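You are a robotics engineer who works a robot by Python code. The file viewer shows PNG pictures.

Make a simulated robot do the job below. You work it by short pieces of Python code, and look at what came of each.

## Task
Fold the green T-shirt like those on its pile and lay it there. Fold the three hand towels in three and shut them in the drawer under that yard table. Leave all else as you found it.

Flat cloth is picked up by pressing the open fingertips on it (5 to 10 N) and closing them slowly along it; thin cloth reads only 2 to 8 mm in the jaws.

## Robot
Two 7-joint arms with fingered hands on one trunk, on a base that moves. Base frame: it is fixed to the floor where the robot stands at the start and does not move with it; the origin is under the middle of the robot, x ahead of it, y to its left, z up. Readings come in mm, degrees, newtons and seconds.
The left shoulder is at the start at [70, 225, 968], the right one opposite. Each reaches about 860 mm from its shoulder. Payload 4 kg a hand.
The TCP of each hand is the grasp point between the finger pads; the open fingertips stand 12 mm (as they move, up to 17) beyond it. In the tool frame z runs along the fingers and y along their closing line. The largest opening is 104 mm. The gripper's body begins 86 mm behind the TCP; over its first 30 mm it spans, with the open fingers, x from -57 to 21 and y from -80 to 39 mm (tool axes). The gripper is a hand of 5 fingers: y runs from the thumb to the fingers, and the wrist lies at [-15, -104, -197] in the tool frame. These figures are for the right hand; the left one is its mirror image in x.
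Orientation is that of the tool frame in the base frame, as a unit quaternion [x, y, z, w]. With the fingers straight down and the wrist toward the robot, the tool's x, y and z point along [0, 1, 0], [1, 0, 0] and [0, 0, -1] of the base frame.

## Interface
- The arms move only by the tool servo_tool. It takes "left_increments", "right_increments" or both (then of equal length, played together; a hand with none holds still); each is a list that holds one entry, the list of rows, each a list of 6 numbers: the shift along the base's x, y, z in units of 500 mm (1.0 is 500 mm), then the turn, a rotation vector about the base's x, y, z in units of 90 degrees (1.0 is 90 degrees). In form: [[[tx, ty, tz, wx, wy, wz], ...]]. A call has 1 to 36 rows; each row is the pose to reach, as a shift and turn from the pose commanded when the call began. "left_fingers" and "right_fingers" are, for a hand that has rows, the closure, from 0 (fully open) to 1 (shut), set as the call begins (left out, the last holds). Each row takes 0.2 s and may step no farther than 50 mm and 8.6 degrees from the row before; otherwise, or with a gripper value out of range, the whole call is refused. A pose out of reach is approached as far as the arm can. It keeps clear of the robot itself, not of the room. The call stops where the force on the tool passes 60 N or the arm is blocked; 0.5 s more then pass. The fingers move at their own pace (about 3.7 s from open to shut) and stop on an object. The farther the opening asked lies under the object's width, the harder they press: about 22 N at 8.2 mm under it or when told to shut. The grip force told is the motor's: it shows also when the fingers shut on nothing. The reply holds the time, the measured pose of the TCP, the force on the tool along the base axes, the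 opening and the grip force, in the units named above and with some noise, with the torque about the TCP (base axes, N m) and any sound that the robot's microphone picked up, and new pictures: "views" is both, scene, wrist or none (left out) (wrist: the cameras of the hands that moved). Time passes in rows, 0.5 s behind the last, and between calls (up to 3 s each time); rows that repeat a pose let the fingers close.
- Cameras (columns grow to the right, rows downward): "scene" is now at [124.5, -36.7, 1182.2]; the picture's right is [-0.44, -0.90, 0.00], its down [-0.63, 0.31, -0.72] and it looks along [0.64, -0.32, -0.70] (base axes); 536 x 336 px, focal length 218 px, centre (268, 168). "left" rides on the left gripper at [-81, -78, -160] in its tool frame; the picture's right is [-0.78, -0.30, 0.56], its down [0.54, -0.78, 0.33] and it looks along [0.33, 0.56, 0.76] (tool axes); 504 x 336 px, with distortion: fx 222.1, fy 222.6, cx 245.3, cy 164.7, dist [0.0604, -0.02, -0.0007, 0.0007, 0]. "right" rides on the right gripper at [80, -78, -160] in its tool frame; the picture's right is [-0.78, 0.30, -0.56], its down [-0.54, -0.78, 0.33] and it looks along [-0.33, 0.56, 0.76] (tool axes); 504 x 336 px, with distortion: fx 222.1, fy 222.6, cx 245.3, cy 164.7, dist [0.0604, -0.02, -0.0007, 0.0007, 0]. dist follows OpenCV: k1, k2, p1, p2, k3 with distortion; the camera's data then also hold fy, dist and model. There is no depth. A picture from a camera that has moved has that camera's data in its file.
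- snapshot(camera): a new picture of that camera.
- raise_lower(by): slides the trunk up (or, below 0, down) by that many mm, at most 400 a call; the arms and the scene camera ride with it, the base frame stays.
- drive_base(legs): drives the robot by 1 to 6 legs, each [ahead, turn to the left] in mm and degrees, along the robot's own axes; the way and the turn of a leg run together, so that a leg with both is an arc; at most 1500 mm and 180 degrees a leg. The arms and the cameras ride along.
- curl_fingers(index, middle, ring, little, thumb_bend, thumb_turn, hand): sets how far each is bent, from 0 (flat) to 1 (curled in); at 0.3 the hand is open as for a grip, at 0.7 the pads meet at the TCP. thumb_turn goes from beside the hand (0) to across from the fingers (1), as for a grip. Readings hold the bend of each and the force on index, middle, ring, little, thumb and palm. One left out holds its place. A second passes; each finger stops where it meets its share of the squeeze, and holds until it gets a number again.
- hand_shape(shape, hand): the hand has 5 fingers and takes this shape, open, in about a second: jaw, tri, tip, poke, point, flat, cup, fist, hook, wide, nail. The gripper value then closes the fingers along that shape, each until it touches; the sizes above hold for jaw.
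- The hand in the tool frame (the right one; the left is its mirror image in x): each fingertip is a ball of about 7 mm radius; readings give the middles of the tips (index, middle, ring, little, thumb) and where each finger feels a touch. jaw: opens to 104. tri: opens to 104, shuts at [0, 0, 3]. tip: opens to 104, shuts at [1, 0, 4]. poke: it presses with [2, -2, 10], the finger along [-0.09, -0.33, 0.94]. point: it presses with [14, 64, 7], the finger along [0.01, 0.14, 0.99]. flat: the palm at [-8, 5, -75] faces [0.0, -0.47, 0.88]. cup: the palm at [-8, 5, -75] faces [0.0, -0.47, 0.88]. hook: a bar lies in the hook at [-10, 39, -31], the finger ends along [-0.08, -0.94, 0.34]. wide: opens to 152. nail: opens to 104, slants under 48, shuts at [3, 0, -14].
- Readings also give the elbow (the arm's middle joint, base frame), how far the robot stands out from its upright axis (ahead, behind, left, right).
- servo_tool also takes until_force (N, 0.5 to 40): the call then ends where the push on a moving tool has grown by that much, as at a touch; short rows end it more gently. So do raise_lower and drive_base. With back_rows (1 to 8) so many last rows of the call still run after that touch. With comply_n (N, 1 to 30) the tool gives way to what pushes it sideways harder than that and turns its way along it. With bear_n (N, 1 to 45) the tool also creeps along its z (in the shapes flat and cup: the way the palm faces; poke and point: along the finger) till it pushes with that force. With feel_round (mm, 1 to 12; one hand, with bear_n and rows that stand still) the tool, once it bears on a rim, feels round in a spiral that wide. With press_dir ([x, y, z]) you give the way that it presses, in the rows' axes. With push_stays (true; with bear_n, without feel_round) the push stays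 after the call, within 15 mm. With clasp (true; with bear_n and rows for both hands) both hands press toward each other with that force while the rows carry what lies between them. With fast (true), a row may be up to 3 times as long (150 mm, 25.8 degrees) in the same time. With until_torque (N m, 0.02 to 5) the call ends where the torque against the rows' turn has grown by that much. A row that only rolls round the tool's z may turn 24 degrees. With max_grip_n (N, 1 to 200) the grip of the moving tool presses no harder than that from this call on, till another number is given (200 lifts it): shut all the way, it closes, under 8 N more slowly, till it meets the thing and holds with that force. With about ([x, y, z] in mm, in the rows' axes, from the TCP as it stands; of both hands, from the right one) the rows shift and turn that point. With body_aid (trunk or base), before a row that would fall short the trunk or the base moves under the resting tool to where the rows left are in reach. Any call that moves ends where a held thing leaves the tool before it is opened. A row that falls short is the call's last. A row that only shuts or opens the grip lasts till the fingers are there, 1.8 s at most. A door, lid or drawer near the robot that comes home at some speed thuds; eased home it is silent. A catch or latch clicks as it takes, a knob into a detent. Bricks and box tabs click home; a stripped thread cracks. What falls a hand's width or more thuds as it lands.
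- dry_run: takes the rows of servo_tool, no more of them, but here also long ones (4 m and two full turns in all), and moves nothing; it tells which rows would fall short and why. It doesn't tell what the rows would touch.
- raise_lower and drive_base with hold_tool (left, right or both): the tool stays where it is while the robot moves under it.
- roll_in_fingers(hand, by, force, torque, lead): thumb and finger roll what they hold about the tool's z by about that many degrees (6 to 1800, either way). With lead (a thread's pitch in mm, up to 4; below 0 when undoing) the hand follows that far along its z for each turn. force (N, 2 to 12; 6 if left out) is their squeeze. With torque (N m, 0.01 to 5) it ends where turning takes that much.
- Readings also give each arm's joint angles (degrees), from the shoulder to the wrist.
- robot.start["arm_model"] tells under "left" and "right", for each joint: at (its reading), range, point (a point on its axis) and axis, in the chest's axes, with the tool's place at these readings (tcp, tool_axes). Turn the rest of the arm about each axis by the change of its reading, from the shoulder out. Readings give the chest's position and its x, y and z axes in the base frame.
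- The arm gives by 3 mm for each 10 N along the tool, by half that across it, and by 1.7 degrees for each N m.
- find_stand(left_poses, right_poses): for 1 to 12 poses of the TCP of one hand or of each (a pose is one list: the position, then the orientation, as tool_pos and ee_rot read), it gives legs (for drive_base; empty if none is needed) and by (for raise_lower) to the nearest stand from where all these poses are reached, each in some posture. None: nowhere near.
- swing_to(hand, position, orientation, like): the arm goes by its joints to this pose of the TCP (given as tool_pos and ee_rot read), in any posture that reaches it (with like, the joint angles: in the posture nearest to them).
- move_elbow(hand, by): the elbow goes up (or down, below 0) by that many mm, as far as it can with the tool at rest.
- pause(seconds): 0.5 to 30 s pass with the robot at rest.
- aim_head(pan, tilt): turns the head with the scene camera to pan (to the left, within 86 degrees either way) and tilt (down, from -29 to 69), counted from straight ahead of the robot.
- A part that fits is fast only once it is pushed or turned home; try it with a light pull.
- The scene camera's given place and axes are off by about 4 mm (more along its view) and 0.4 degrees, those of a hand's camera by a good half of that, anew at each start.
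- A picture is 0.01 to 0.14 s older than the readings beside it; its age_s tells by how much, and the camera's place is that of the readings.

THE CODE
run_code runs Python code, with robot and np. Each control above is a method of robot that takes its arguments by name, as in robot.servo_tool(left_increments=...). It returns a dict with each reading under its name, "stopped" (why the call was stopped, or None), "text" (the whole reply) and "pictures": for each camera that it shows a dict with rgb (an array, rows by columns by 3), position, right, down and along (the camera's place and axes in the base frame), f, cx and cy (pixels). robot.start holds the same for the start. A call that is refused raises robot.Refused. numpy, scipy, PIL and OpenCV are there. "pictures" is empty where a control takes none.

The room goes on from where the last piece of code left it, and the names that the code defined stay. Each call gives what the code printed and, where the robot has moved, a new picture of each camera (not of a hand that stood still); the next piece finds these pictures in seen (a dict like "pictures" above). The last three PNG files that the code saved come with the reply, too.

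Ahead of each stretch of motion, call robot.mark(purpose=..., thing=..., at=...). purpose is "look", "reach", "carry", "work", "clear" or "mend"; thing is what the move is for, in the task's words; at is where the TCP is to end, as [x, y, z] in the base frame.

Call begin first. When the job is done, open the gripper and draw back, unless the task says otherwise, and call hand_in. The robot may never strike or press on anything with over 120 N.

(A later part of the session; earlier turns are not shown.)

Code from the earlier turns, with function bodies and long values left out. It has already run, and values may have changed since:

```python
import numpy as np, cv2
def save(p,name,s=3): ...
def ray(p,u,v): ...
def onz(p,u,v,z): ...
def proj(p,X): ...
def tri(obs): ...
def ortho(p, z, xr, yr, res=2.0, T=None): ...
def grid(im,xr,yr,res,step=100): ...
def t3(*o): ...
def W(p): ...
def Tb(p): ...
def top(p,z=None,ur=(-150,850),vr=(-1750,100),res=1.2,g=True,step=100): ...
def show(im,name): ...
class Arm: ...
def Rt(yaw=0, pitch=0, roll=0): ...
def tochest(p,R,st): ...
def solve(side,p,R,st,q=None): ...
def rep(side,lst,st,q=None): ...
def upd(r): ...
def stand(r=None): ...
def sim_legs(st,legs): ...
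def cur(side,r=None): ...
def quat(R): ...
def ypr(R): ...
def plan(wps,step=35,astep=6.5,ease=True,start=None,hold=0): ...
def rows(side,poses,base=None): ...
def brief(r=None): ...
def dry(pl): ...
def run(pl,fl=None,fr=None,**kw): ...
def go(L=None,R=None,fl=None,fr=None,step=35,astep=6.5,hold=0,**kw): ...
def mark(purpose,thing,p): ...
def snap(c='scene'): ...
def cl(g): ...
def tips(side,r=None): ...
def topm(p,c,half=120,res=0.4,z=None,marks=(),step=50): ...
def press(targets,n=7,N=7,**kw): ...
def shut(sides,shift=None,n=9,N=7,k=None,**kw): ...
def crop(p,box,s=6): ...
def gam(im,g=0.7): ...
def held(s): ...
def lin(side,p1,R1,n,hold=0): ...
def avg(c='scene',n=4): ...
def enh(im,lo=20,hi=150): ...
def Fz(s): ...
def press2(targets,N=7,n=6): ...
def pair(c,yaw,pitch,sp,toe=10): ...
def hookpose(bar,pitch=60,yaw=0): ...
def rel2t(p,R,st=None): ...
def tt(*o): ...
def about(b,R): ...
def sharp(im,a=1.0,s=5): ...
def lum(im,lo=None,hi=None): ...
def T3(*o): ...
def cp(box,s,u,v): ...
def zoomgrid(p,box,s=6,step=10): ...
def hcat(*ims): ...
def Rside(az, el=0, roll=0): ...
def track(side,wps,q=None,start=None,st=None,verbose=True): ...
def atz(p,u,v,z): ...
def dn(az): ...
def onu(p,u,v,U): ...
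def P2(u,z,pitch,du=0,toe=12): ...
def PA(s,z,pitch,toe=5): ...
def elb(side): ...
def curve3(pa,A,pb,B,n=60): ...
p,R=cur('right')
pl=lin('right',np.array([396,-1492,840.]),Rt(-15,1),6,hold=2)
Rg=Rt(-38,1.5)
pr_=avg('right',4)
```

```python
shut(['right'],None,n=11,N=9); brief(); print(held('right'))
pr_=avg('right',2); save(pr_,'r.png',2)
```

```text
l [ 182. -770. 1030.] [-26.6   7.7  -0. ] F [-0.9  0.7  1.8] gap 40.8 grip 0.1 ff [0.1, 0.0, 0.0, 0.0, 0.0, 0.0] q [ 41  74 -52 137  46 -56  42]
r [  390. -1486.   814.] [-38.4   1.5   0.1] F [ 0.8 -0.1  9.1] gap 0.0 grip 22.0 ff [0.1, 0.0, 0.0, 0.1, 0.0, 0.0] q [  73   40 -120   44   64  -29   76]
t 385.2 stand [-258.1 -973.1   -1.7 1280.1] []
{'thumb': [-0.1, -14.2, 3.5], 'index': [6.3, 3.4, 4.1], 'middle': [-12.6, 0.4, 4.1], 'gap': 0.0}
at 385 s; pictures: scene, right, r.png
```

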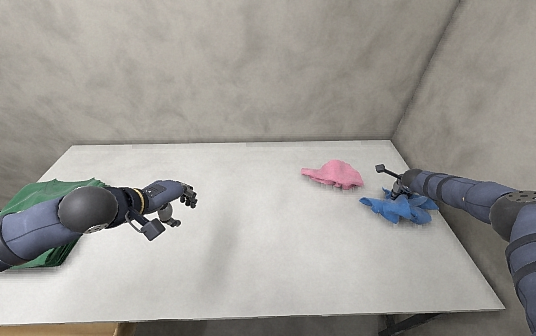

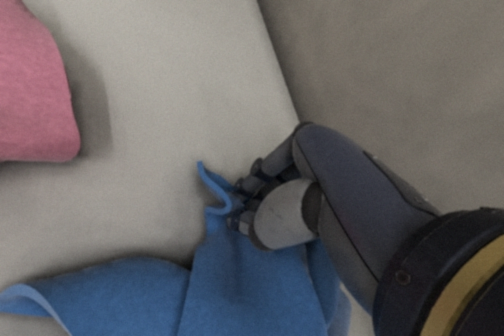

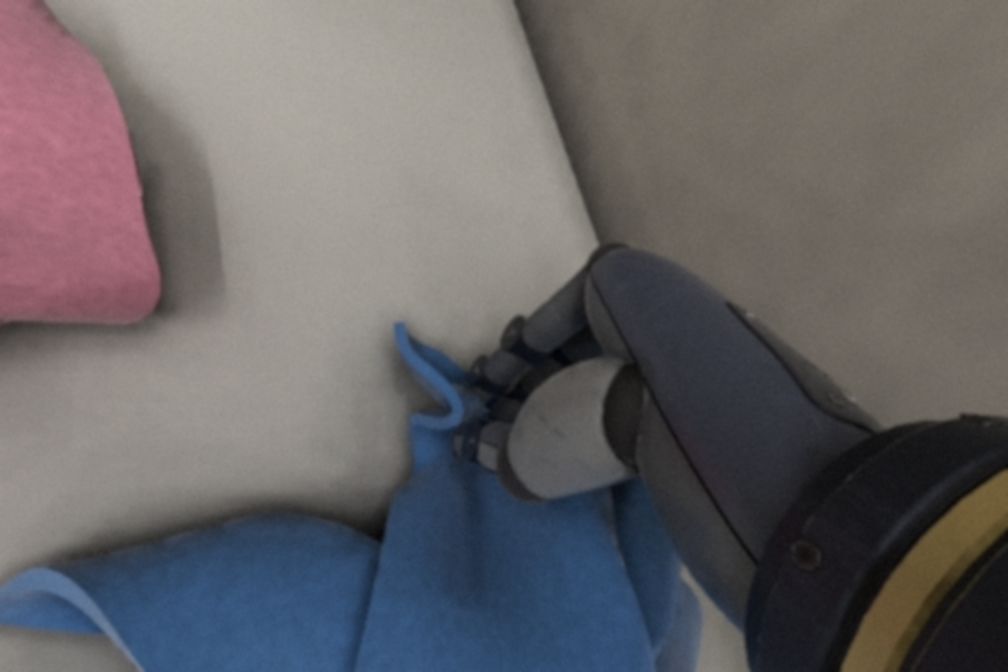

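```python
mark('carry','blue hand towel',(255,-1075,1315))
w=[((375,-1478,900),Rt(-36,3)),((320,-1400,1080),Rt(-28,8)),((270,-1230,1250),Rt(-20,13)),((255,-1075,1315),Rt(-15,15))]
track('right',w)
pl=plan({'right':w},step=36)
d=dry(pl); print(d['text'][:40])
assert 'every row' in d['text']
run(pl); brief(); print(held('right'))
ps=avg('scene',3); pl_=avg('left',2); pr_=avg('right',2)
save(ps,'s.png',2); save(pl_,'l.png',2); save(pr_,'r.png',2)
```

```text
r worst 0 q [129  30 -96 113  75 -93  93] elbow [ 301. -370.  187.]
22 rows: every row is in reach
right fingertips at the last pose, as now bent (base frame): [[640.0, -1049.0, 1307.0], [629.0, -1065.0, 1306.0], [621.0, -1078.0, 1310.0], [614.0, -1090.0, 1322.0], [622.0, -1048.0, 1303.0]]
every row is in reach
right fingertips a
l [ 184. -771. 1030.] [-26.7   7.7  -0. ] F [0.2 1.4 2.2] gap 40.8 grip 0.0 ff [0.0, 0.0, 0.0, 0.0, 0.1, 0.0] q [ 41  74 -52 137  46 -56  42]
r [  254. -1075.  1310.] [-15.   14.9  -0.1] F [0.3 0.3 0.4] gap 0.0 grip 22.2 ff [0.0, 0.0, 0.0, 0.1, 0.0, 0.1] q [131  29 -99 112  75 -91  93]
t 390.1 stand [-258.1 -973.1   -1.7 1280.1] []
{'thumb': [-1.2, -12.6, 3.2], 'index': [6.2, 3.9, 3.8], 'middle': [-13.2, 1.4, 5.1], 'gap': 0.0}
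at 396 s; pictures: scene, right, s.png, l.png, r.png
```

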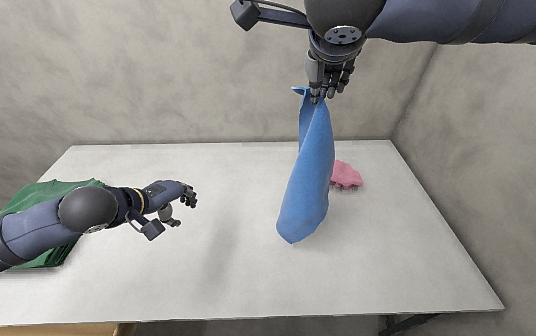

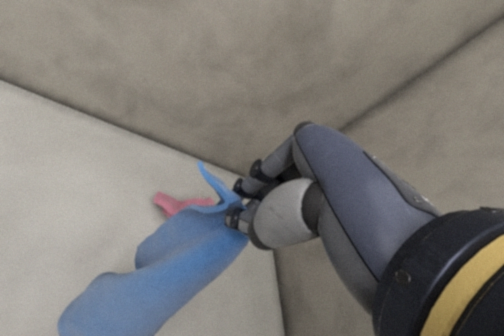

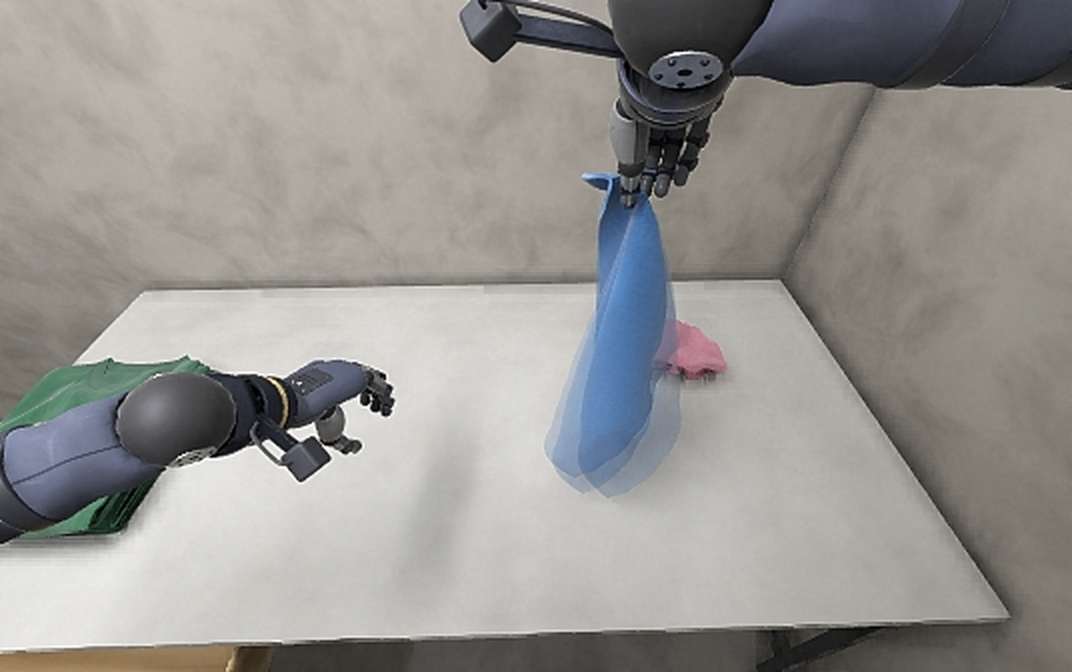

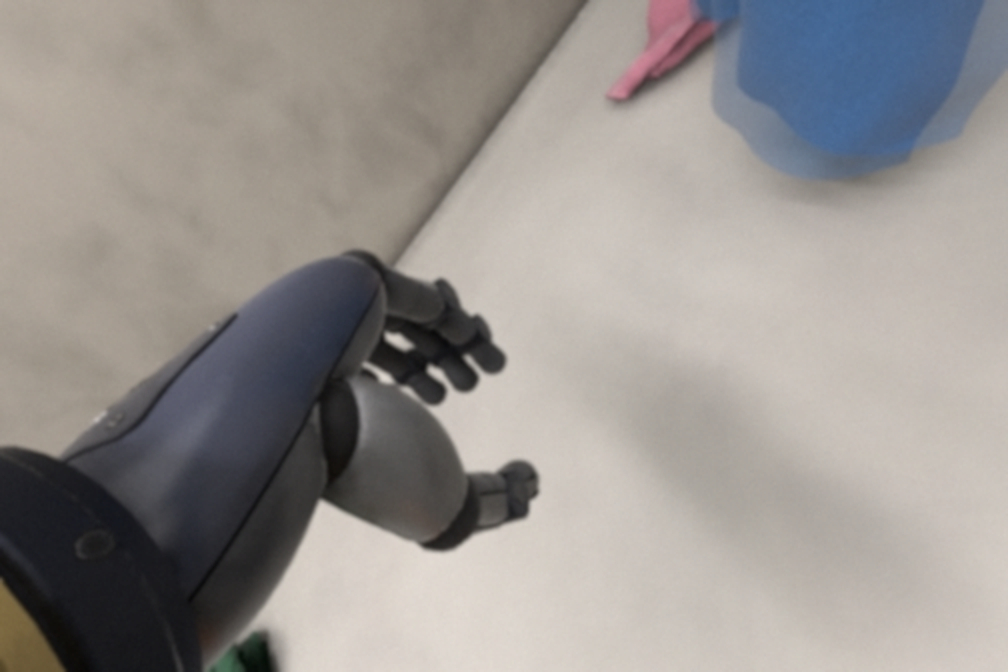

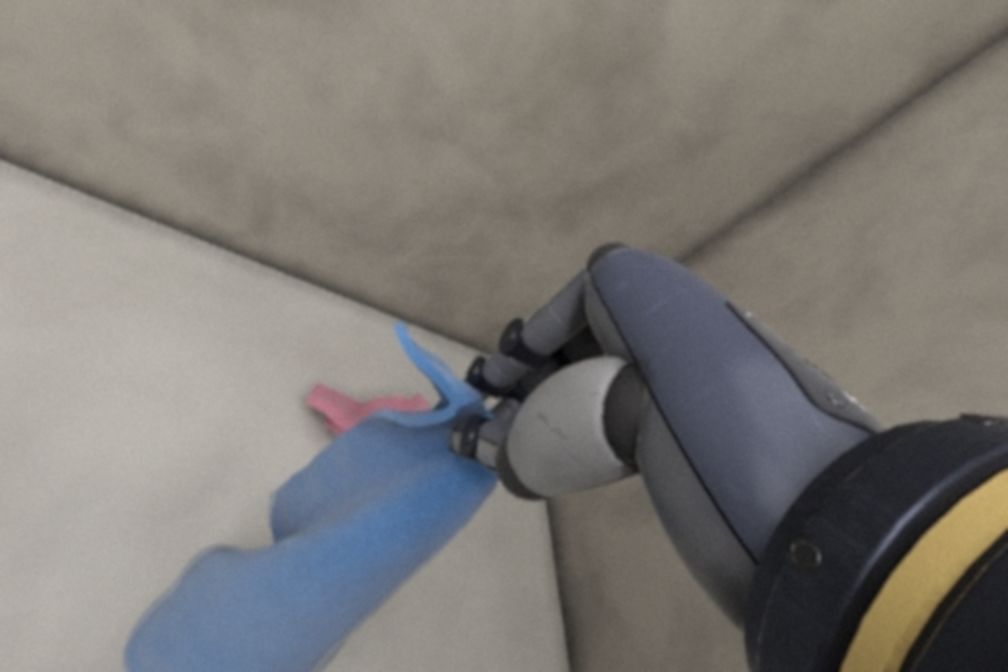

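```python
Lr=((205,-880,1110),Rside(-64,-25))
track('left',[Lr])
mark('reach','blue hand towel',(260,-1020,1075))
pl=plan({'left':[Lr]},step=35,astep=7.5)
d=dry(pl); print(d['text'][:40])
assert 'every row' in d['text']
run(pl,fl=cl(36)); brief()
ps=snap('scene'); pl_=snap('left'); pr_=snap('right')
save(ps,'s.png',2); save(pl_,'l.png',2); save(pr_,'r.png',2)
```

```text
   l worst 12 q [ 12  50 -30 143   9 -58 118] elbow [ 132.  470. -213.]
13 rows: every row is in reach
left fingertips at the last pose, as now bent (base frame): [[655.0, -851.0, 1114.0], [653.0, -843.0, 1099.0], [652.0, -834.0, 1084.0], [649.0, -815.0, 1077.0], [602.0, -861.0, 1109.0]]
every row is in reach
left fingertips at
l [ 205. -880. 1110.] [ 26.2  -0.2 -65. ] F [2.2 2.4 0.6] gap 36.0 grip 0.1 ff [0.0, 0.1, 0.0, 0.0, 0.1, 0.1] q [ 16  52 -34 144   9 -58 122]
r [  254. -1075.  1310.] [-14.8  15.    0. ] F [ 0.4 -0.1  0.6] gap 0.0 grip 21.8 ff [0.0, 0.1, 0.0, 0.0, 0.0, 0.0] q [131  29 -99 112  75 -91  93]
t 400.5 stand [-258.1 -973.1   -1.7 1279.9] []
at 401 s; pictures: scene, left, s.png, l.png, r.png
```

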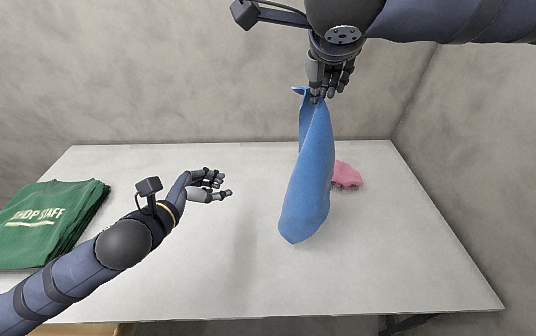

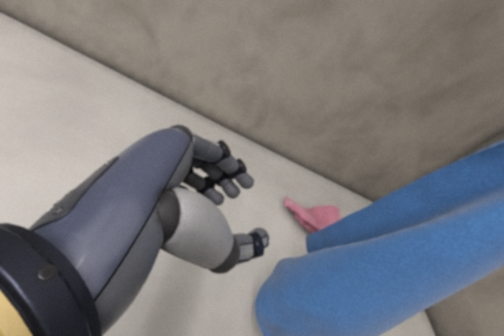

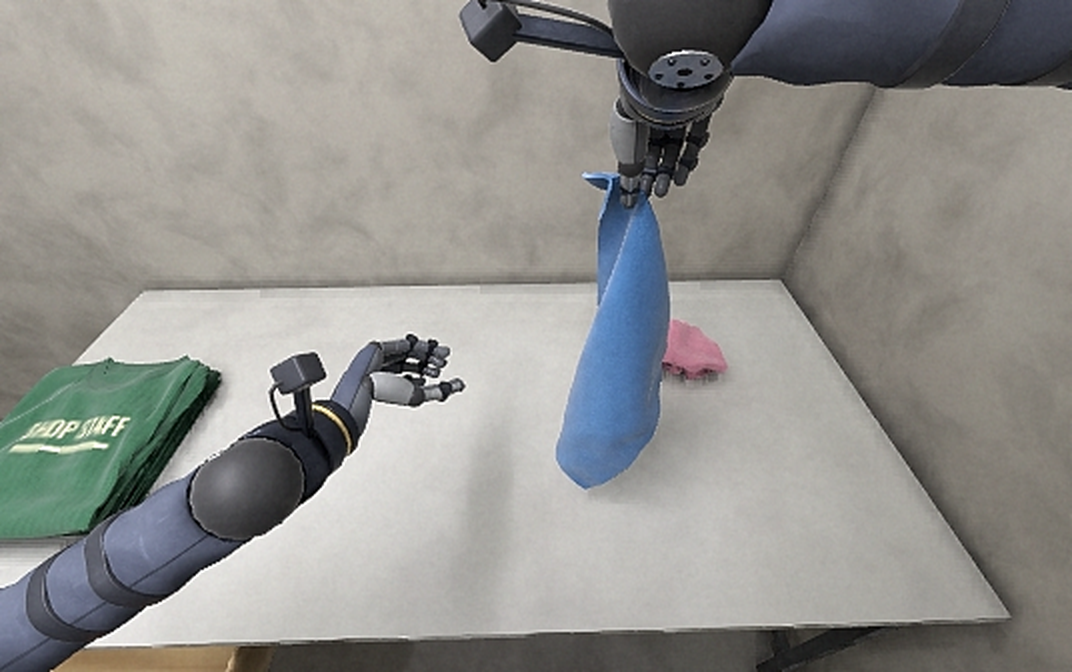

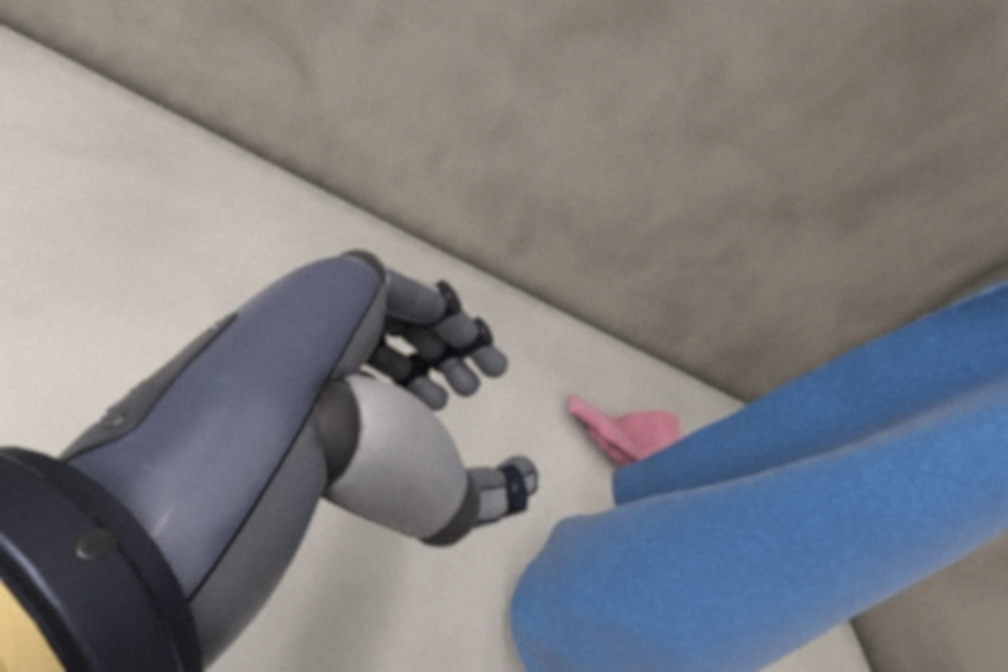

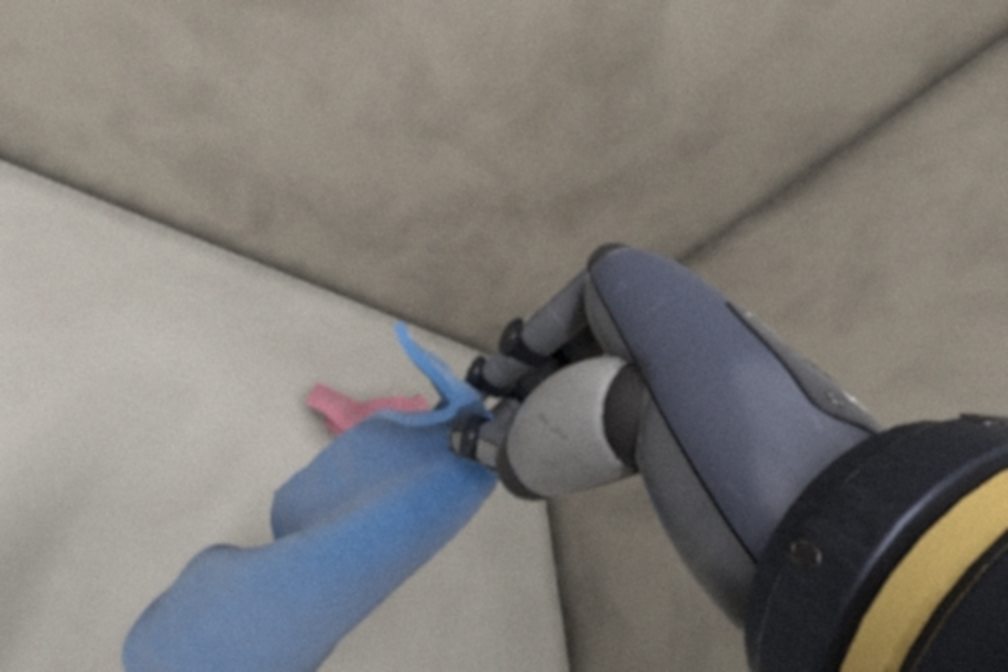

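```python
ps=avg('scene',5); pl_=avg('left',5); pr_=avg('right',5)
show(zoomgrid(ps,(265,75,365,255),6),'s.png'); show(zoomgrid(pl_,(250,130,504,336),4),'l.png'); show(zoomgrid(pr_,(50,150,260,336),5),'r.png')
```

```text
at 401 s; pictures: s.png, l.png, r.png
```

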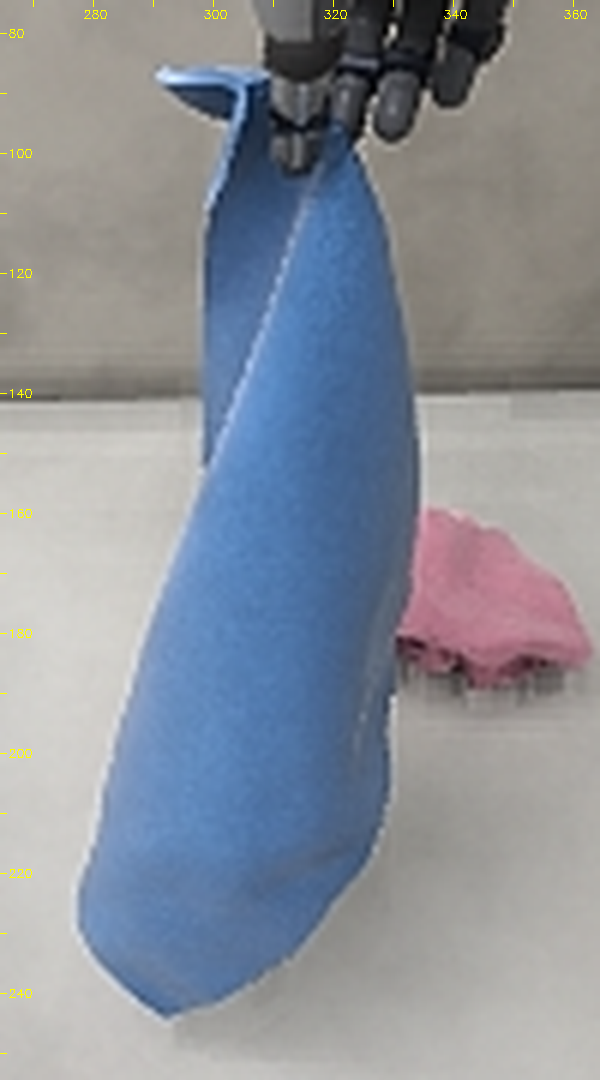

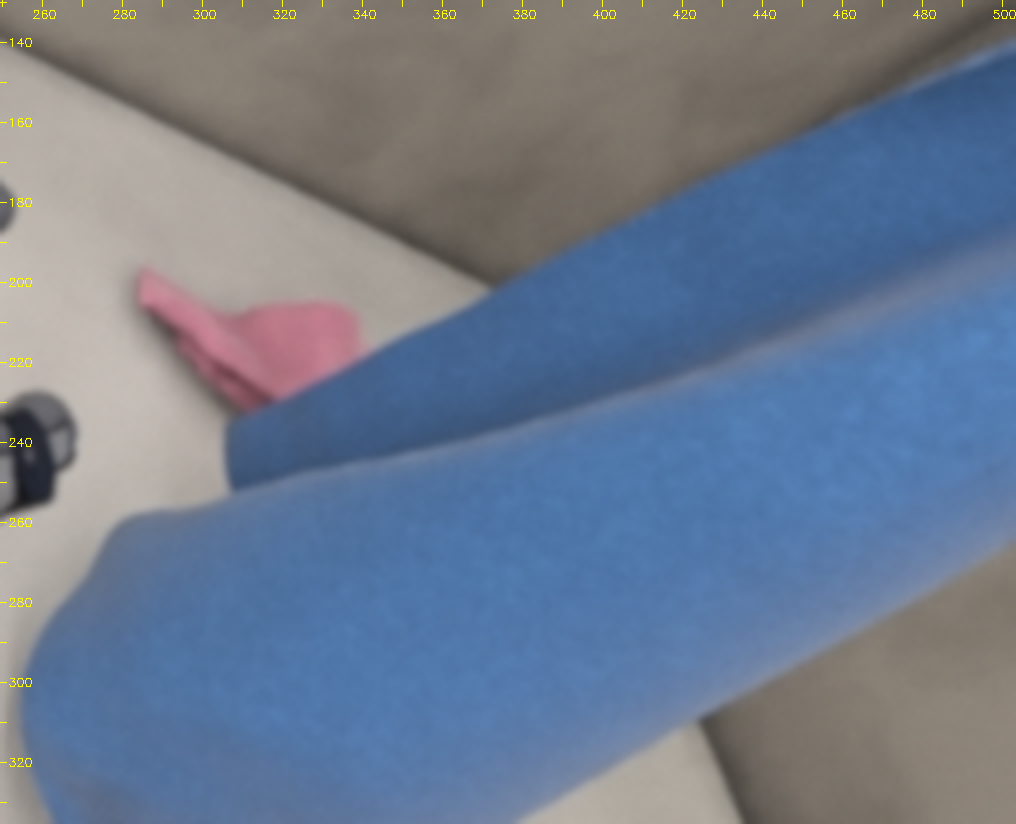

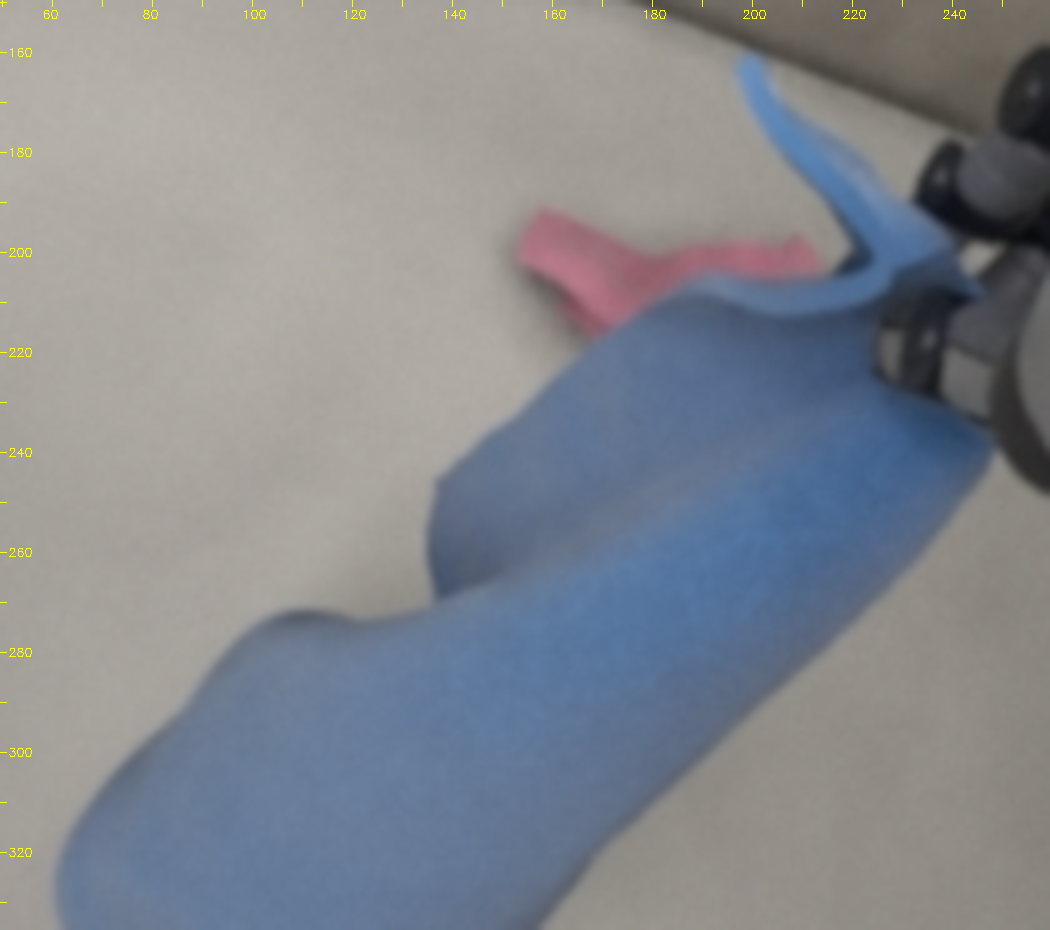

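```python
B=T3((pl_,306.5,235.5),(pr_,137.3,245.7)); print(B, np.linalg.norm(B[0]-cur('right')[0]))
print('short edge')
E=curve3(pl_,[(330,224),(372,202),(420,177),(470,155)],pr_,[(137.3,245.7),(150,235),(170,218),(188,206)])
print('long edge')
E2=curve3(pl_,[(305.5,242),(306,248),(307.5,252)],pr_,[(137.3,245.7),(135.3,255),(135.3,262),(137.3,269.5)])
print('ear',T3((ps,291,87),(pr_,199,161)))
def proj(p,P):
    P=np.atleast_2d(np.array([W(x) for x in np.atleast_2d(P)])); d=P-np.array(p['position'])
    x=d@np.array(p['right']);y=d@np.array(p['down']);z=d@np.array(p['along'])
    a,b=x/z,y/z
    if p.get('dist') is not None:
        k1,k2,p1,p2,k3=p['dist']; r2=a*a+b*b; f=1+k1*r2+k2*r2*r2+k3*r2**3
        a,b=a*f+2*p1*a*b+p2*(r2+2*a*a),b*f+p1*(r2+2*b*b)+2*p2*a*b
    return np.c_[p['cx']+p['f']*a,p['cy']+p.get('fy',p['f'])*b]
print(proj(ps,B[0]))
print('bottom',[ (z,Tb(onz(ps,292,244,z)).round()) for z in (820,850,880)])
print('roll left silhouette in left cam at z1050..1100'); 
for uu,vv in [(310,252),(340,245),(380,235),(420,223)]:
    print([Tb(onz(pl_,uu,vv,z)).round() for z in (1000,1050,1100)])
print(Tb(np.array(pl_['position'])).round(),Tb(np.array(ps['position'])).round(),Tb(np.array(pr_['position'])).round())
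```

```text
(array([  338. , -1088.9,   938.5]), [[-0.3, -0.6], [0.2, 0.6]]) 381.0769965102963
short edge
(330, 224) [  312. -1070.  1021.] 0.0 [138.1 245. ]
(372, 202) [  298. -1061.  1107.] 0.2 [149.8 235.1]
(420, 177) [  288. -1056.  1172.] 0.0 [163.2 223.8]
(470, 155) [  270. -1044.  1219.] 0.0 [166.5 221. ]
long edge
(305.5, 242) [  326. -1090.   933.] 0.0 [135.7 253.3]
(306, 248) [  316. -1093.   929.] 0.0 [135.3 259.1]
(307.5, 252) [  308. -1095.   929.] 0.0 [135.6 263.1]
ear (array([  294.8, -1036.6,  1298.3]), [[0.1, -0.0], [-0.1, 0.0]])
[[297.27681317 185.83518308]]
bottom [(820, array([  193., -1065.,   820.])), (850, array([  178., -1061.,   850.])), (880, array([  164., -1057.,   880.]))]
roll left silhouette in left cam at z1050..1100
[array([  261., -1038.,  1000.]), array([ 227., -994., 1050.]), array([ 192., -949., 1100.])]
[array([  296., -1105.,  1000.]), array([  255., -1047.,  1050.]), array([ 213., -989., 1100.])]
[array([  360., -1225.,  1000.]), array([  306., -1143.,  1050.]), array([  251., -1061.,  1100.])]
[array([  463., -1407.,  1000.]), array([  388., -1289.,  1050.]), array([  313., -1170.,  1100.])]
[  87. -814. 1250.] [-130. -977. 1493.] [ 163. -967. 1443.]
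at 401 s; pictures: none, as the robot has not moved
```

```python
for yaw,pt in [(45,12),(60,10),(75,10),(90,10),(110,5),(130,0)]:
    print(yaw,pt,end=' '); track('right',[((255,-1075,1300),Rt(yaw,pt))])
for yaw,pt in [(75,10),(90,10),(110,5)]:
    d=dry(plan({'right':[((255,-1075,1300),Rt(yaw,pt))]},astep=7)); print(yaw,d['text'][:200].split('\n')[0:2])
```

```text
45 12    r worst 0 q [109  48 -79 108  96 -63  20] elbow [ 291. -457.   81.]
60 10    r worst 0 q [104  46 -73 100 107 -67  -2] elbow [ 306. -447.   64.]
75 10    r worst 0 q [ 99  42 -67  92 116 -74 -21] elbow [ 323. -432.   47.]
90 10    r worst 0 q [ 96  37 -63  83 122 -84 -36] elbow [ 343. -408.   37.]
110 5    r worst 0 q [100  29 -68  70 129 -98 -56] elbow [ 362. -367.   61.]
130 0    r worst 0 q [ 110   22  -84   60  139 -106  -78] elbow [ 365. -329.  107.]
15 rows: every row is in reach
right fingertips at the last pose, as now bent (base frame): [[631.0, -1047.0, 1297.0], [647.0, -1057.0, 1295.0], [659.0, -1066.0, 1300.0], [672.0, -1072.0, 1312.0], [629.0, -1064.0, 1295.0]]
75 ['every row is in reach', 'right fingertips at the last pose, as now bent (base frame): [[631.0, -1047.0, 1297.0], [647.0, -1057.0, 1295.0], [659.0, -1066.0, 1300.0], [672.0, -1072.0, 1312.0], [629.0, -106']
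17 rows: every row is in reach
right fingertips at the last pose, as now bent (base frame): [[629.0, -1048.0, 1297.0], [648.0, -1054.0, 1295.0], [662.0, -1059.0, 1300.0], [676.0, -1062.0, 1312.0], [632.0, -1065.0, 1295.0]]
90 ['every row is in reach', 'right fingertips at the last pose, as now bent (base frame): [[629.0, -1048.0, 1297.0], [648.0, -1054.0, 1295.0], [662.0, -1059.0, 1300.0], [676.0, -1062.0, 1312.0], [632.0, -106']
20 rows: every row is in reach
right fingertips at the last pose, as now bent (base frame): [[628.0, -1050.0, 1296.0], [647.0, -1050.0, 1295.0], [662.0, -1049.0, 1300.0], [676.0, -1046.0, 1312.0], [636.0, -1065.0, 1296.0]]
110 ['every row is in reach', 'right fingertips at the last pose, as now bent (base frame): [[628.0, -1050.0, 1296.0], [647.0, -1050.0, 1295.0], [662.0, -1049.0, 1300.0], [676.0, -1046.0, 1312.0], [636.0, -106']
at 401 s; pictures: scene
```

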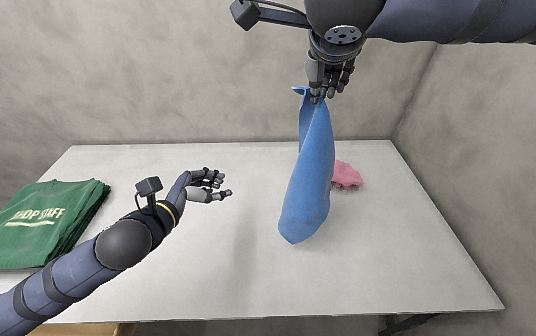

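```python
mark('carry','blue hand towel',(280,-1075,1300))
w=[((280,-1075,1300),Rt(100,8))]
pl=plan({'right':w},astep=6.5)
d=dry(pl); print(d['text'][:40])
assert 'every row' in d['text']
run(pl); brief(); print(held('right'))
```

```text
20 rows: every row is in reach
right fingertips at the last pose, as now bent (base frame): [[653.0, -1054.0, 1296.0], [672.0, -1057.0, 1295.0], [687.0, -1059.0, 1300.0], [701.0, -1060.0, 1312.0], [659.0, -1071.0, 1295.0]]
every row is in reach
right fingertips a
l [ 205. -880. 1110.] [ 26.1  -0.1 -65. ] F [2.3 2.1 1.2] gap 36.0 grip 0.0 ff [0.1, 0.0, 0.1, 0.0, 0.0, 0.0] q [ 16  52 -34 144   9 -58 122]
r [  280. -1075.  1300.] [100.1   8.2  -0.2] F [ 0.4 -0.2  0.3] gap 0.0 grip 21.5 ff [0.0, 0.0, 0.0, 0.0, 0.0, 0.0] q [103  30 -74  68 131 -90 -54]
t 405.0 stand [-258.1 -973.1   -1.7 1279.8] []
{'thumb': [2.9, -11.9, 4.4], 'index': [7.3, 3.9, 4.6], 'middle': [-12.1, -2.2, 3.4], 'gap': 0.0}
at 406 s; pictures: scene, right
```

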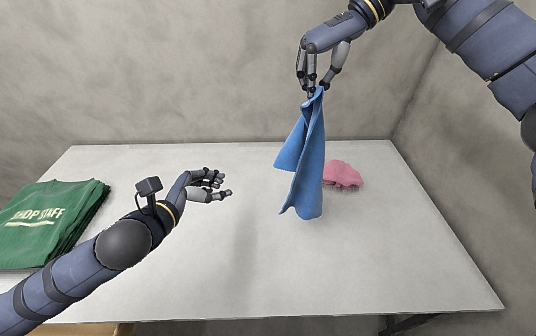

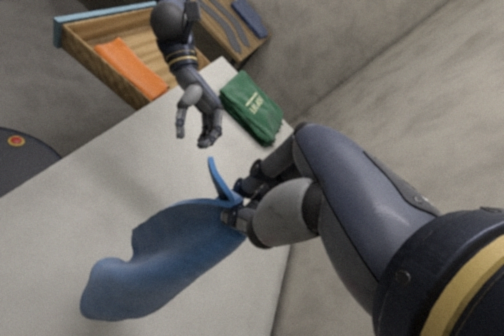

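```python
ps=avg('scene',3); pl_=avg('left',3); pr_=avg('right',3)
show(zoomgrid(ps,(255,75,375,255),6),'s.png'); save(pl_,'l.png',2); save(pr_,'r.png',2)
```

```text
at 408 s; pictures: s.png, l.png, r.png
```

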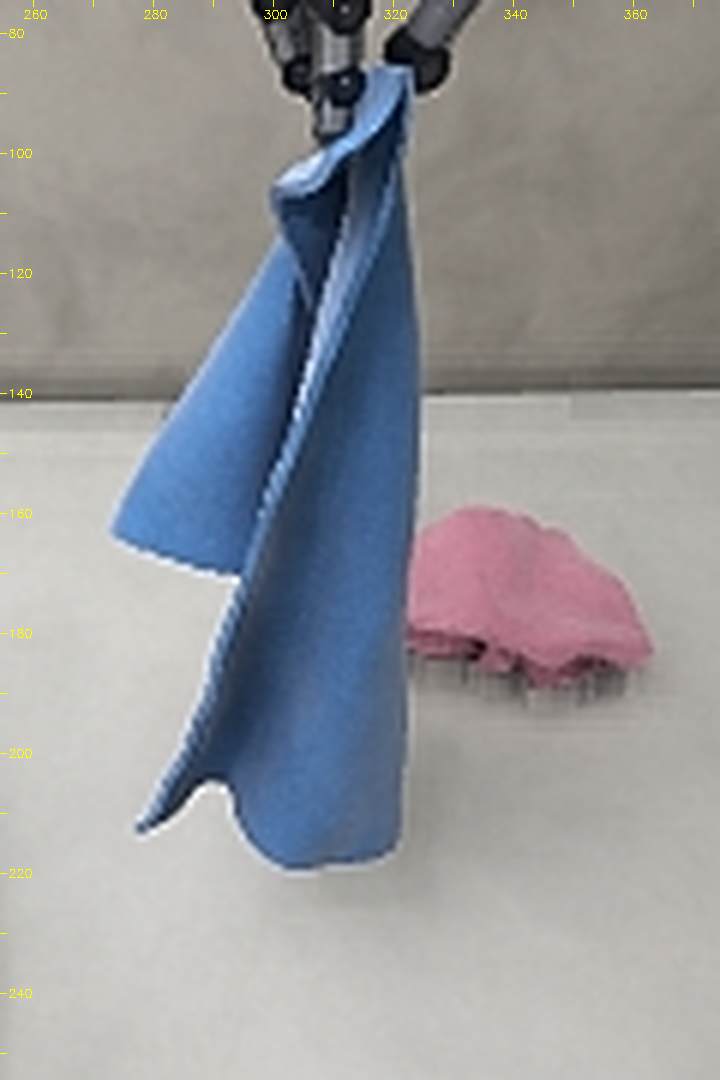

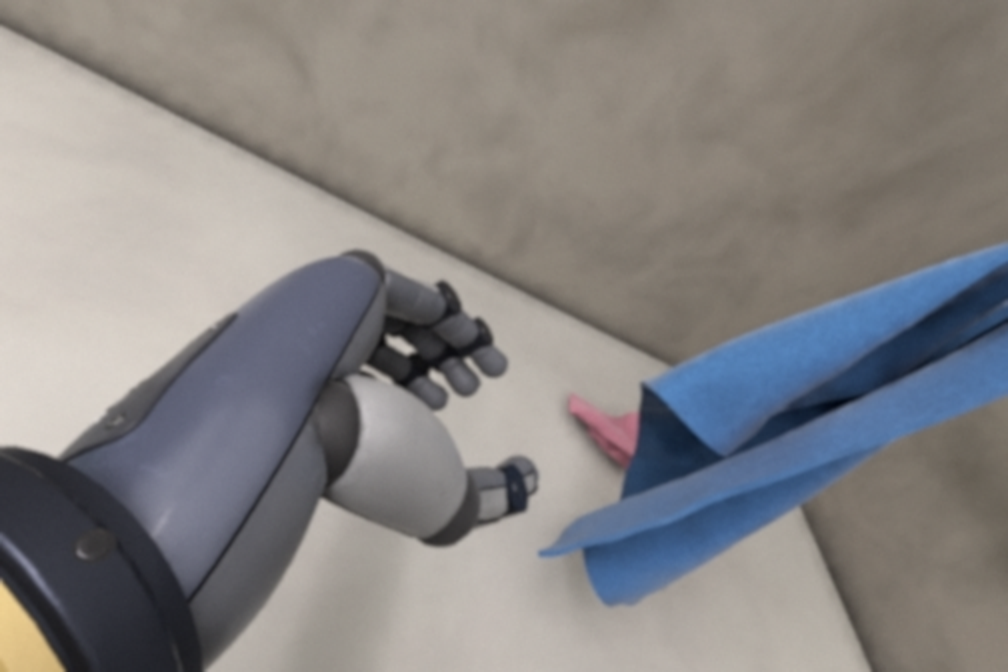

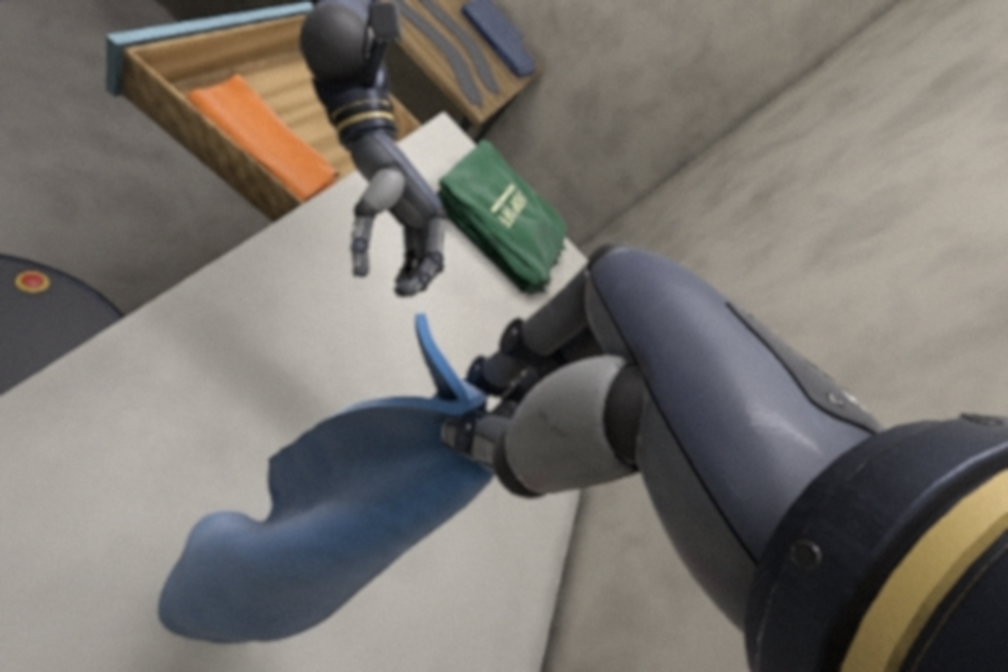

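```python
ps=avg('scene',4); pl_=avg('left',5)
show(zoomgrid(pl_,(260,115,504,310),4),'l.png')
print('fold',T3((ps,273,163.3),(pl_,321,191.5)))
E=curve3(pl_,[(321,191.5),(335,203),(348,215),(361,227.5)],ps,[(273,163.3),(280,167),(287,169.5),(295,170.7),(303,171.5)])
print(np.linalg.norm(E-cur('right')[0],axis=1))
print('long corner',T3((ps,277,213),(pl_,269.5,276.5)))
E2=curve3(pl_,[(300,273),(340,258),(400,236),(450,218)],ps,[(277,213),(286,198),(293,172),(302,148),(312,122),(322,95)])
print('short edge')
for uu,vv in [(361,227.5),(385,209),(420,187),(460,160)]:
    print([Tb(onz(pl_,uu,vv,z)).round() for z in (1080,1120,1160,1200)])
```

```text
fold (array([  308.3, -1004.2,  1075.3]), [[[-6.9, -67.3]], [[-24.3, -110.5]]])
(321, 191.5) [  403. -1106.   973.] 163.4 [303.  171.5]
(335, 203) [  358. -1100.  1009.] 192.6 [303.  171.5]
(348, 215) [  321. -1093.  1036.] 221.3 [303.  171.5]
(361, 227.5) [  290. -1087.  1060.] 250.9 [303.  171.5]
[350.25343069 302.11194573 267.32977031 240.78936881]
long corner (array([  244.3, -1016.1,   921.6]), [[[-10.7, -76.6]], [[-4.1, -141.5]]])
(300, 273) [  257. -1042.  1005.] 246.9 [290.4 181.7]
(340, 258) [  268. -1061.  1093.] 261.5 [302.3 147.2]
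(400, 236) [  281. -1089.  1183.] 278.3 [319.  103.1]
(450, 218) [  291. -1108.  1212.] 299.7 [322.  95.]
short edge
[array([  271., -1060.,  1080.]), array([  228., -1002.,  1120.]), array([ 185., -945., 1160.]), array([ 142., -887., 1200.])]
[array([  335., -1134.,  1080.]), array([  277., -1059.,  1120.]), array([ 219., -984., 1160.]), array([ 161., -909., 1200.])]
[array([  472., -1305.,  1080.]), array([  382., -1190.,  1120.]), array([  292., -1075.,  1160.]), array([ 201., -960., 1200.])]
[array([  880., -1804.,  1080.]), array([  694., -1572.,  1120.]), array([  508., -1340.,  1160.]), array([  322., -1108.,  1200.])]
at 408 s; pictures: l.png
```

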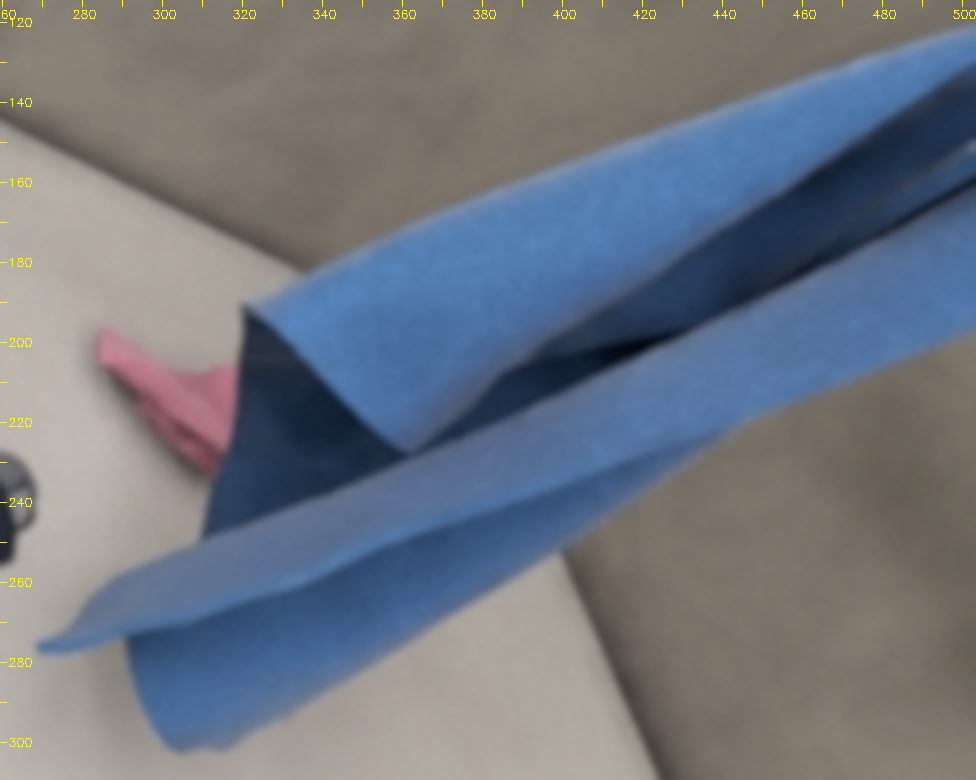

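```python
def proj(p,P):
    d=np.asarray(P,float)-np.array(p['position'],float)
    x=d@np.array(p['right']);y=d@np.array(p['down']);z=d@np.array(p['along'])
    z=np.where(z>1e-3,z,1e-3)
    a,b=x/z,y/z
    if p.get('dist') is not None:
        k1,k2,p1,p2,k3=p['dist']; r2=np.minimum(a*a+b*b,3.0); f=1+k1*r2+k2*r2*r2+k3*r2**3
        a,b=a*f+2*p1*a*b+p2*(r2+2*a*a),b*f+p1*(r2+2*b*b)+2*p2*a*b
    return np.stack([p['cx']+p['f']*a,p['cy']+p.get('fy',p['f'])*b],-1)
def pj(p,Pt): return proj(p,W(np.array(Pt,float)))
print('fold',T3((ps,273,163.3),(pl_,321,191.5)))
E=curve3(pl_,[(321,191.5),(335,203),(348,215),(361,227.5)],ps,[(273,163.3),(280,167),(287,169.5),(295,170.7),(303,171.5)])
print(np.linalg.norm(E-cur('right')[0],axis=1))
print('long corner',T3((ps,277,213),(pl_,269.5,276.5)))
E2=curve3(pl_,[(300,273),(340,258),(400,236),(450,218)],ps,[(277,213),(286,198),(293,172),(302,148),(312,122),(322,95)])
```

```text
fold (array([  308.3, -1004.2,  1075.3]), [[-0.1, -0.5], [-0.2, 1.0]])
(321, 191.5) [  308. -1004.  1075.] 1.8 [273.  163.3]
(335, 203) [  286. -1013.  1087.] 0.1 [276.8 165.3]
(348, 215) [  273. -1029.  1089.] 0.0 [283.1 168.1]
(361, 227.5) [  272. -1061.  1079.] 0.0 [295.  170.7]
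[237.17539192 221.563667   215.77773718 221.68780373]
long corner (array([  244.3, -1016.1,   921.6]), [[-0.1, 0.3], [0.3, -0.5]])
(300, 273) [  234. -1030.   984.] 0.8 [282.5 203.8]
(340, 258) [  236. -1043.  1050.] 1.5 [288.7 187.9]
(400, 236) [  236. -1052.  1127.] 1.8 [294.7 167.3]
(450, 218) [  235. -1060.  1172.] 0.5 [300.  153.3]
at 408 s; pictures: none, as the robot has not moved
```

```python
pr_=avg('right',5)
show(zoomgrid(pr_,(70,180,250,330),6),'r.png')
print(T3((ps,277,213),(pl_,269.5,276.5),(pr_,134.5,229)))
E=curve3(ps,[(277,213),(282,209.5),(286,206),(290,204.5),(293,207),(294,212),(298,217),(304,219.3),(312,218.5),(319,217)],pr_,[(134.5,229),(134,240),(135.5,252),(133,260),(125,259),(112,256),(100,259),(92,272),(83,288),(80,303),(85,315),(100,320)])
```

```text
(array([  241.9, -1014.8,   925.1]), [[-0.4, 0.3], [0.7, 0.0], [0.1, 0.4]])
(277, 213) [  241. -1016.   928.] 0.5 [134.5 229. ]
(282, 209.5) [  257. -1033.   922.] 0.0 [134.1 241.1]
(286, 206) [  275. -1047.   915.] 0.1 [135.2 253.1]
(290, 204.5) [  280. -1060.   916.] 0.3 [133. 260.]
(293, 207) [  266. -1067.   922.] 1.0 [125.8 259.1]
(294, 212) [  251. -1070.   916.] 0.7 [116.3 257. ]
(298, 217) [  235. -1081.   912.] 0.6 [104.5 257.9]
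(304, 219.3) [  233. -1100.   902.] 0.4 [ 94.8 267.4]
(312, 218.5) [  302. -1154.   792.] 0.7 [ 93.1 317.7]
(319, 217) [  254. -1152.   881.] 3.8 [ 80.1 302.7]
at 408 s; pictures: r.png
```

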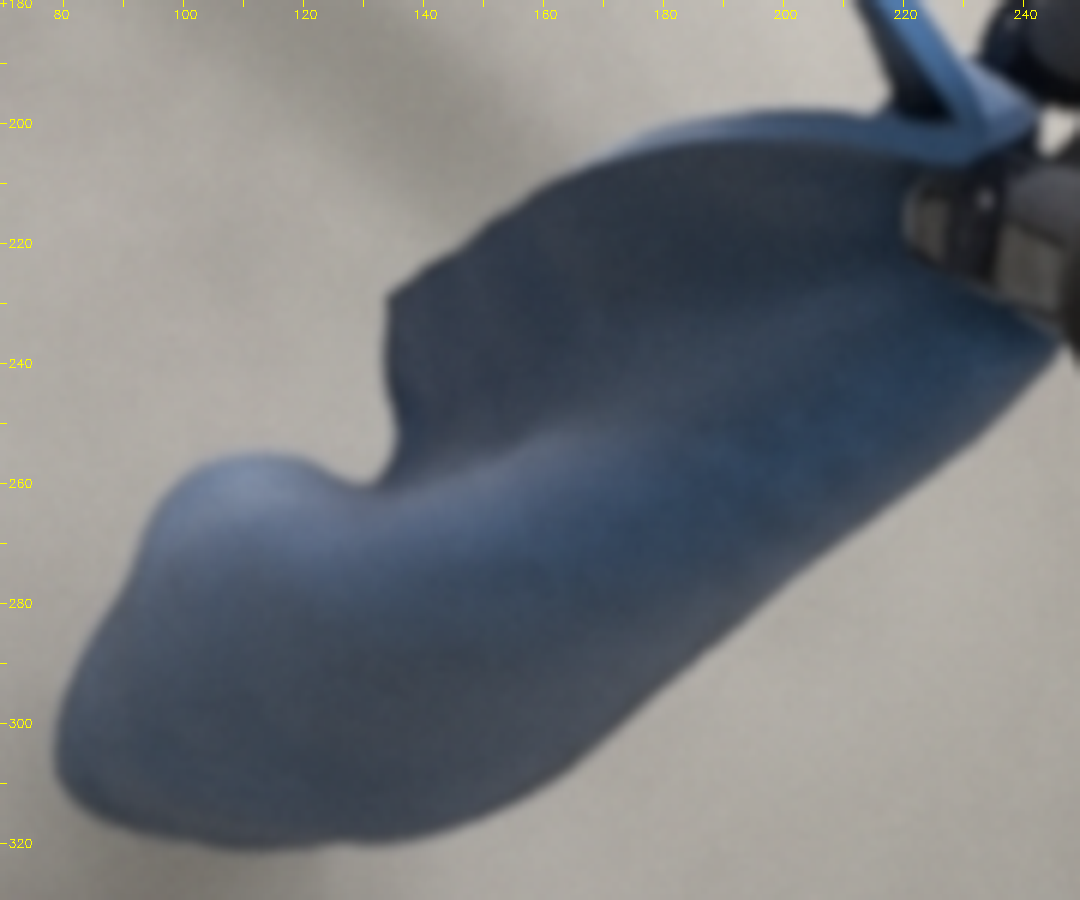

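```python
def unit(v): v=np.array(v,float); return v/np.linalg.norm(v)
C0=np.array([242,-1015,925.]); eb=unit([15,-18,-3]); ee=unit([-8,-15,59]); nn=unit(np.cross(ee,eb)); ee2=unit(np.cross(eb,nn)); 
if ee2[2]<0: ee2=-ee2
print(nn,ee2)
th=np.radians(12); zz=eb*np.cos(th)-ee2*np.sin(th); RLg=np.array([np.cross(nn,zz),nn,zz]).T
Pg=C0+23*eb+25*ee
pre=Pg-62*zz
print(Pg.round(),pre.round(),RLg.round(2))
track('left',[(pre,RLg),(Pg,RLg)])
mark('reach','blue hand towel',Pg)
pl=plan({'left':[((pre[0]-12,pre[1]+35,pre[2]+35),RLg),(pre,RLg)]},step=30)
d=dry(pl); print(d['text'][:40])
assert 'every row' in d['text']
run(pl,fl=cl(36)); brief()
ps=avg('scene',3); pl_=avg('left',3); pr_=avg('right',3)
show(zoomgrid(ps,(215,150,345,260),8),'s.png'); save(pl_,'l.png',2); show(zoomgrid(pr_,(70,150,250,330),5),'r.png')
```

```text
[0.76337004 0.59373225 0.25445668] [-0.11849211 -0.25852824  0.95870891]
[  253. -1039.   946.] [ 213. -996.  966.] [[-0.02  0.76  0.65]
 [ 0.41  0.59 -0.69]
 [-0.91  0.25 -0.32]]
   l worst 1 q [ -5   0 -38 101 -68 -31 131] elbow [  57.  212. -330.]
8 rows: every row is in reach
left fingertips at the last pose, as now bent (base frame): [[634.0, -962.0, 977.0], [634.0, -954.0, 962.0], [635.0, -945.0, 947.0], [631.0, -927.0, 938.0], [589.0, -980.0, 959.0]]
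every row is in reach
left fingertips at
l [ 212. -996.  966.] [ 37.7  14.6 -70.2] F [0.9 0.3 2.4] gap 36.0 grip 0.1 ff [0.0, 0.0, 0.0, 0.0, 0.0, 0.2] q [ -2  17 -48 114 -62 -44 136]
r [  280. -1075.  1300.] [100.1   8.2  -0.2] F [ 0.2 -0.2  0.2] gap 0.0 grip 21.9 ff [0.0, 0.1, 0.1, 0.0, 0.0, 0.0] q [103  30 -74  68 131 -89 -54]
t 410.4 stand [-258.1 -973.1   -1.7 1280.5] []
at 411 s; pictures: scene, left, s.png, l.png, r.png
```

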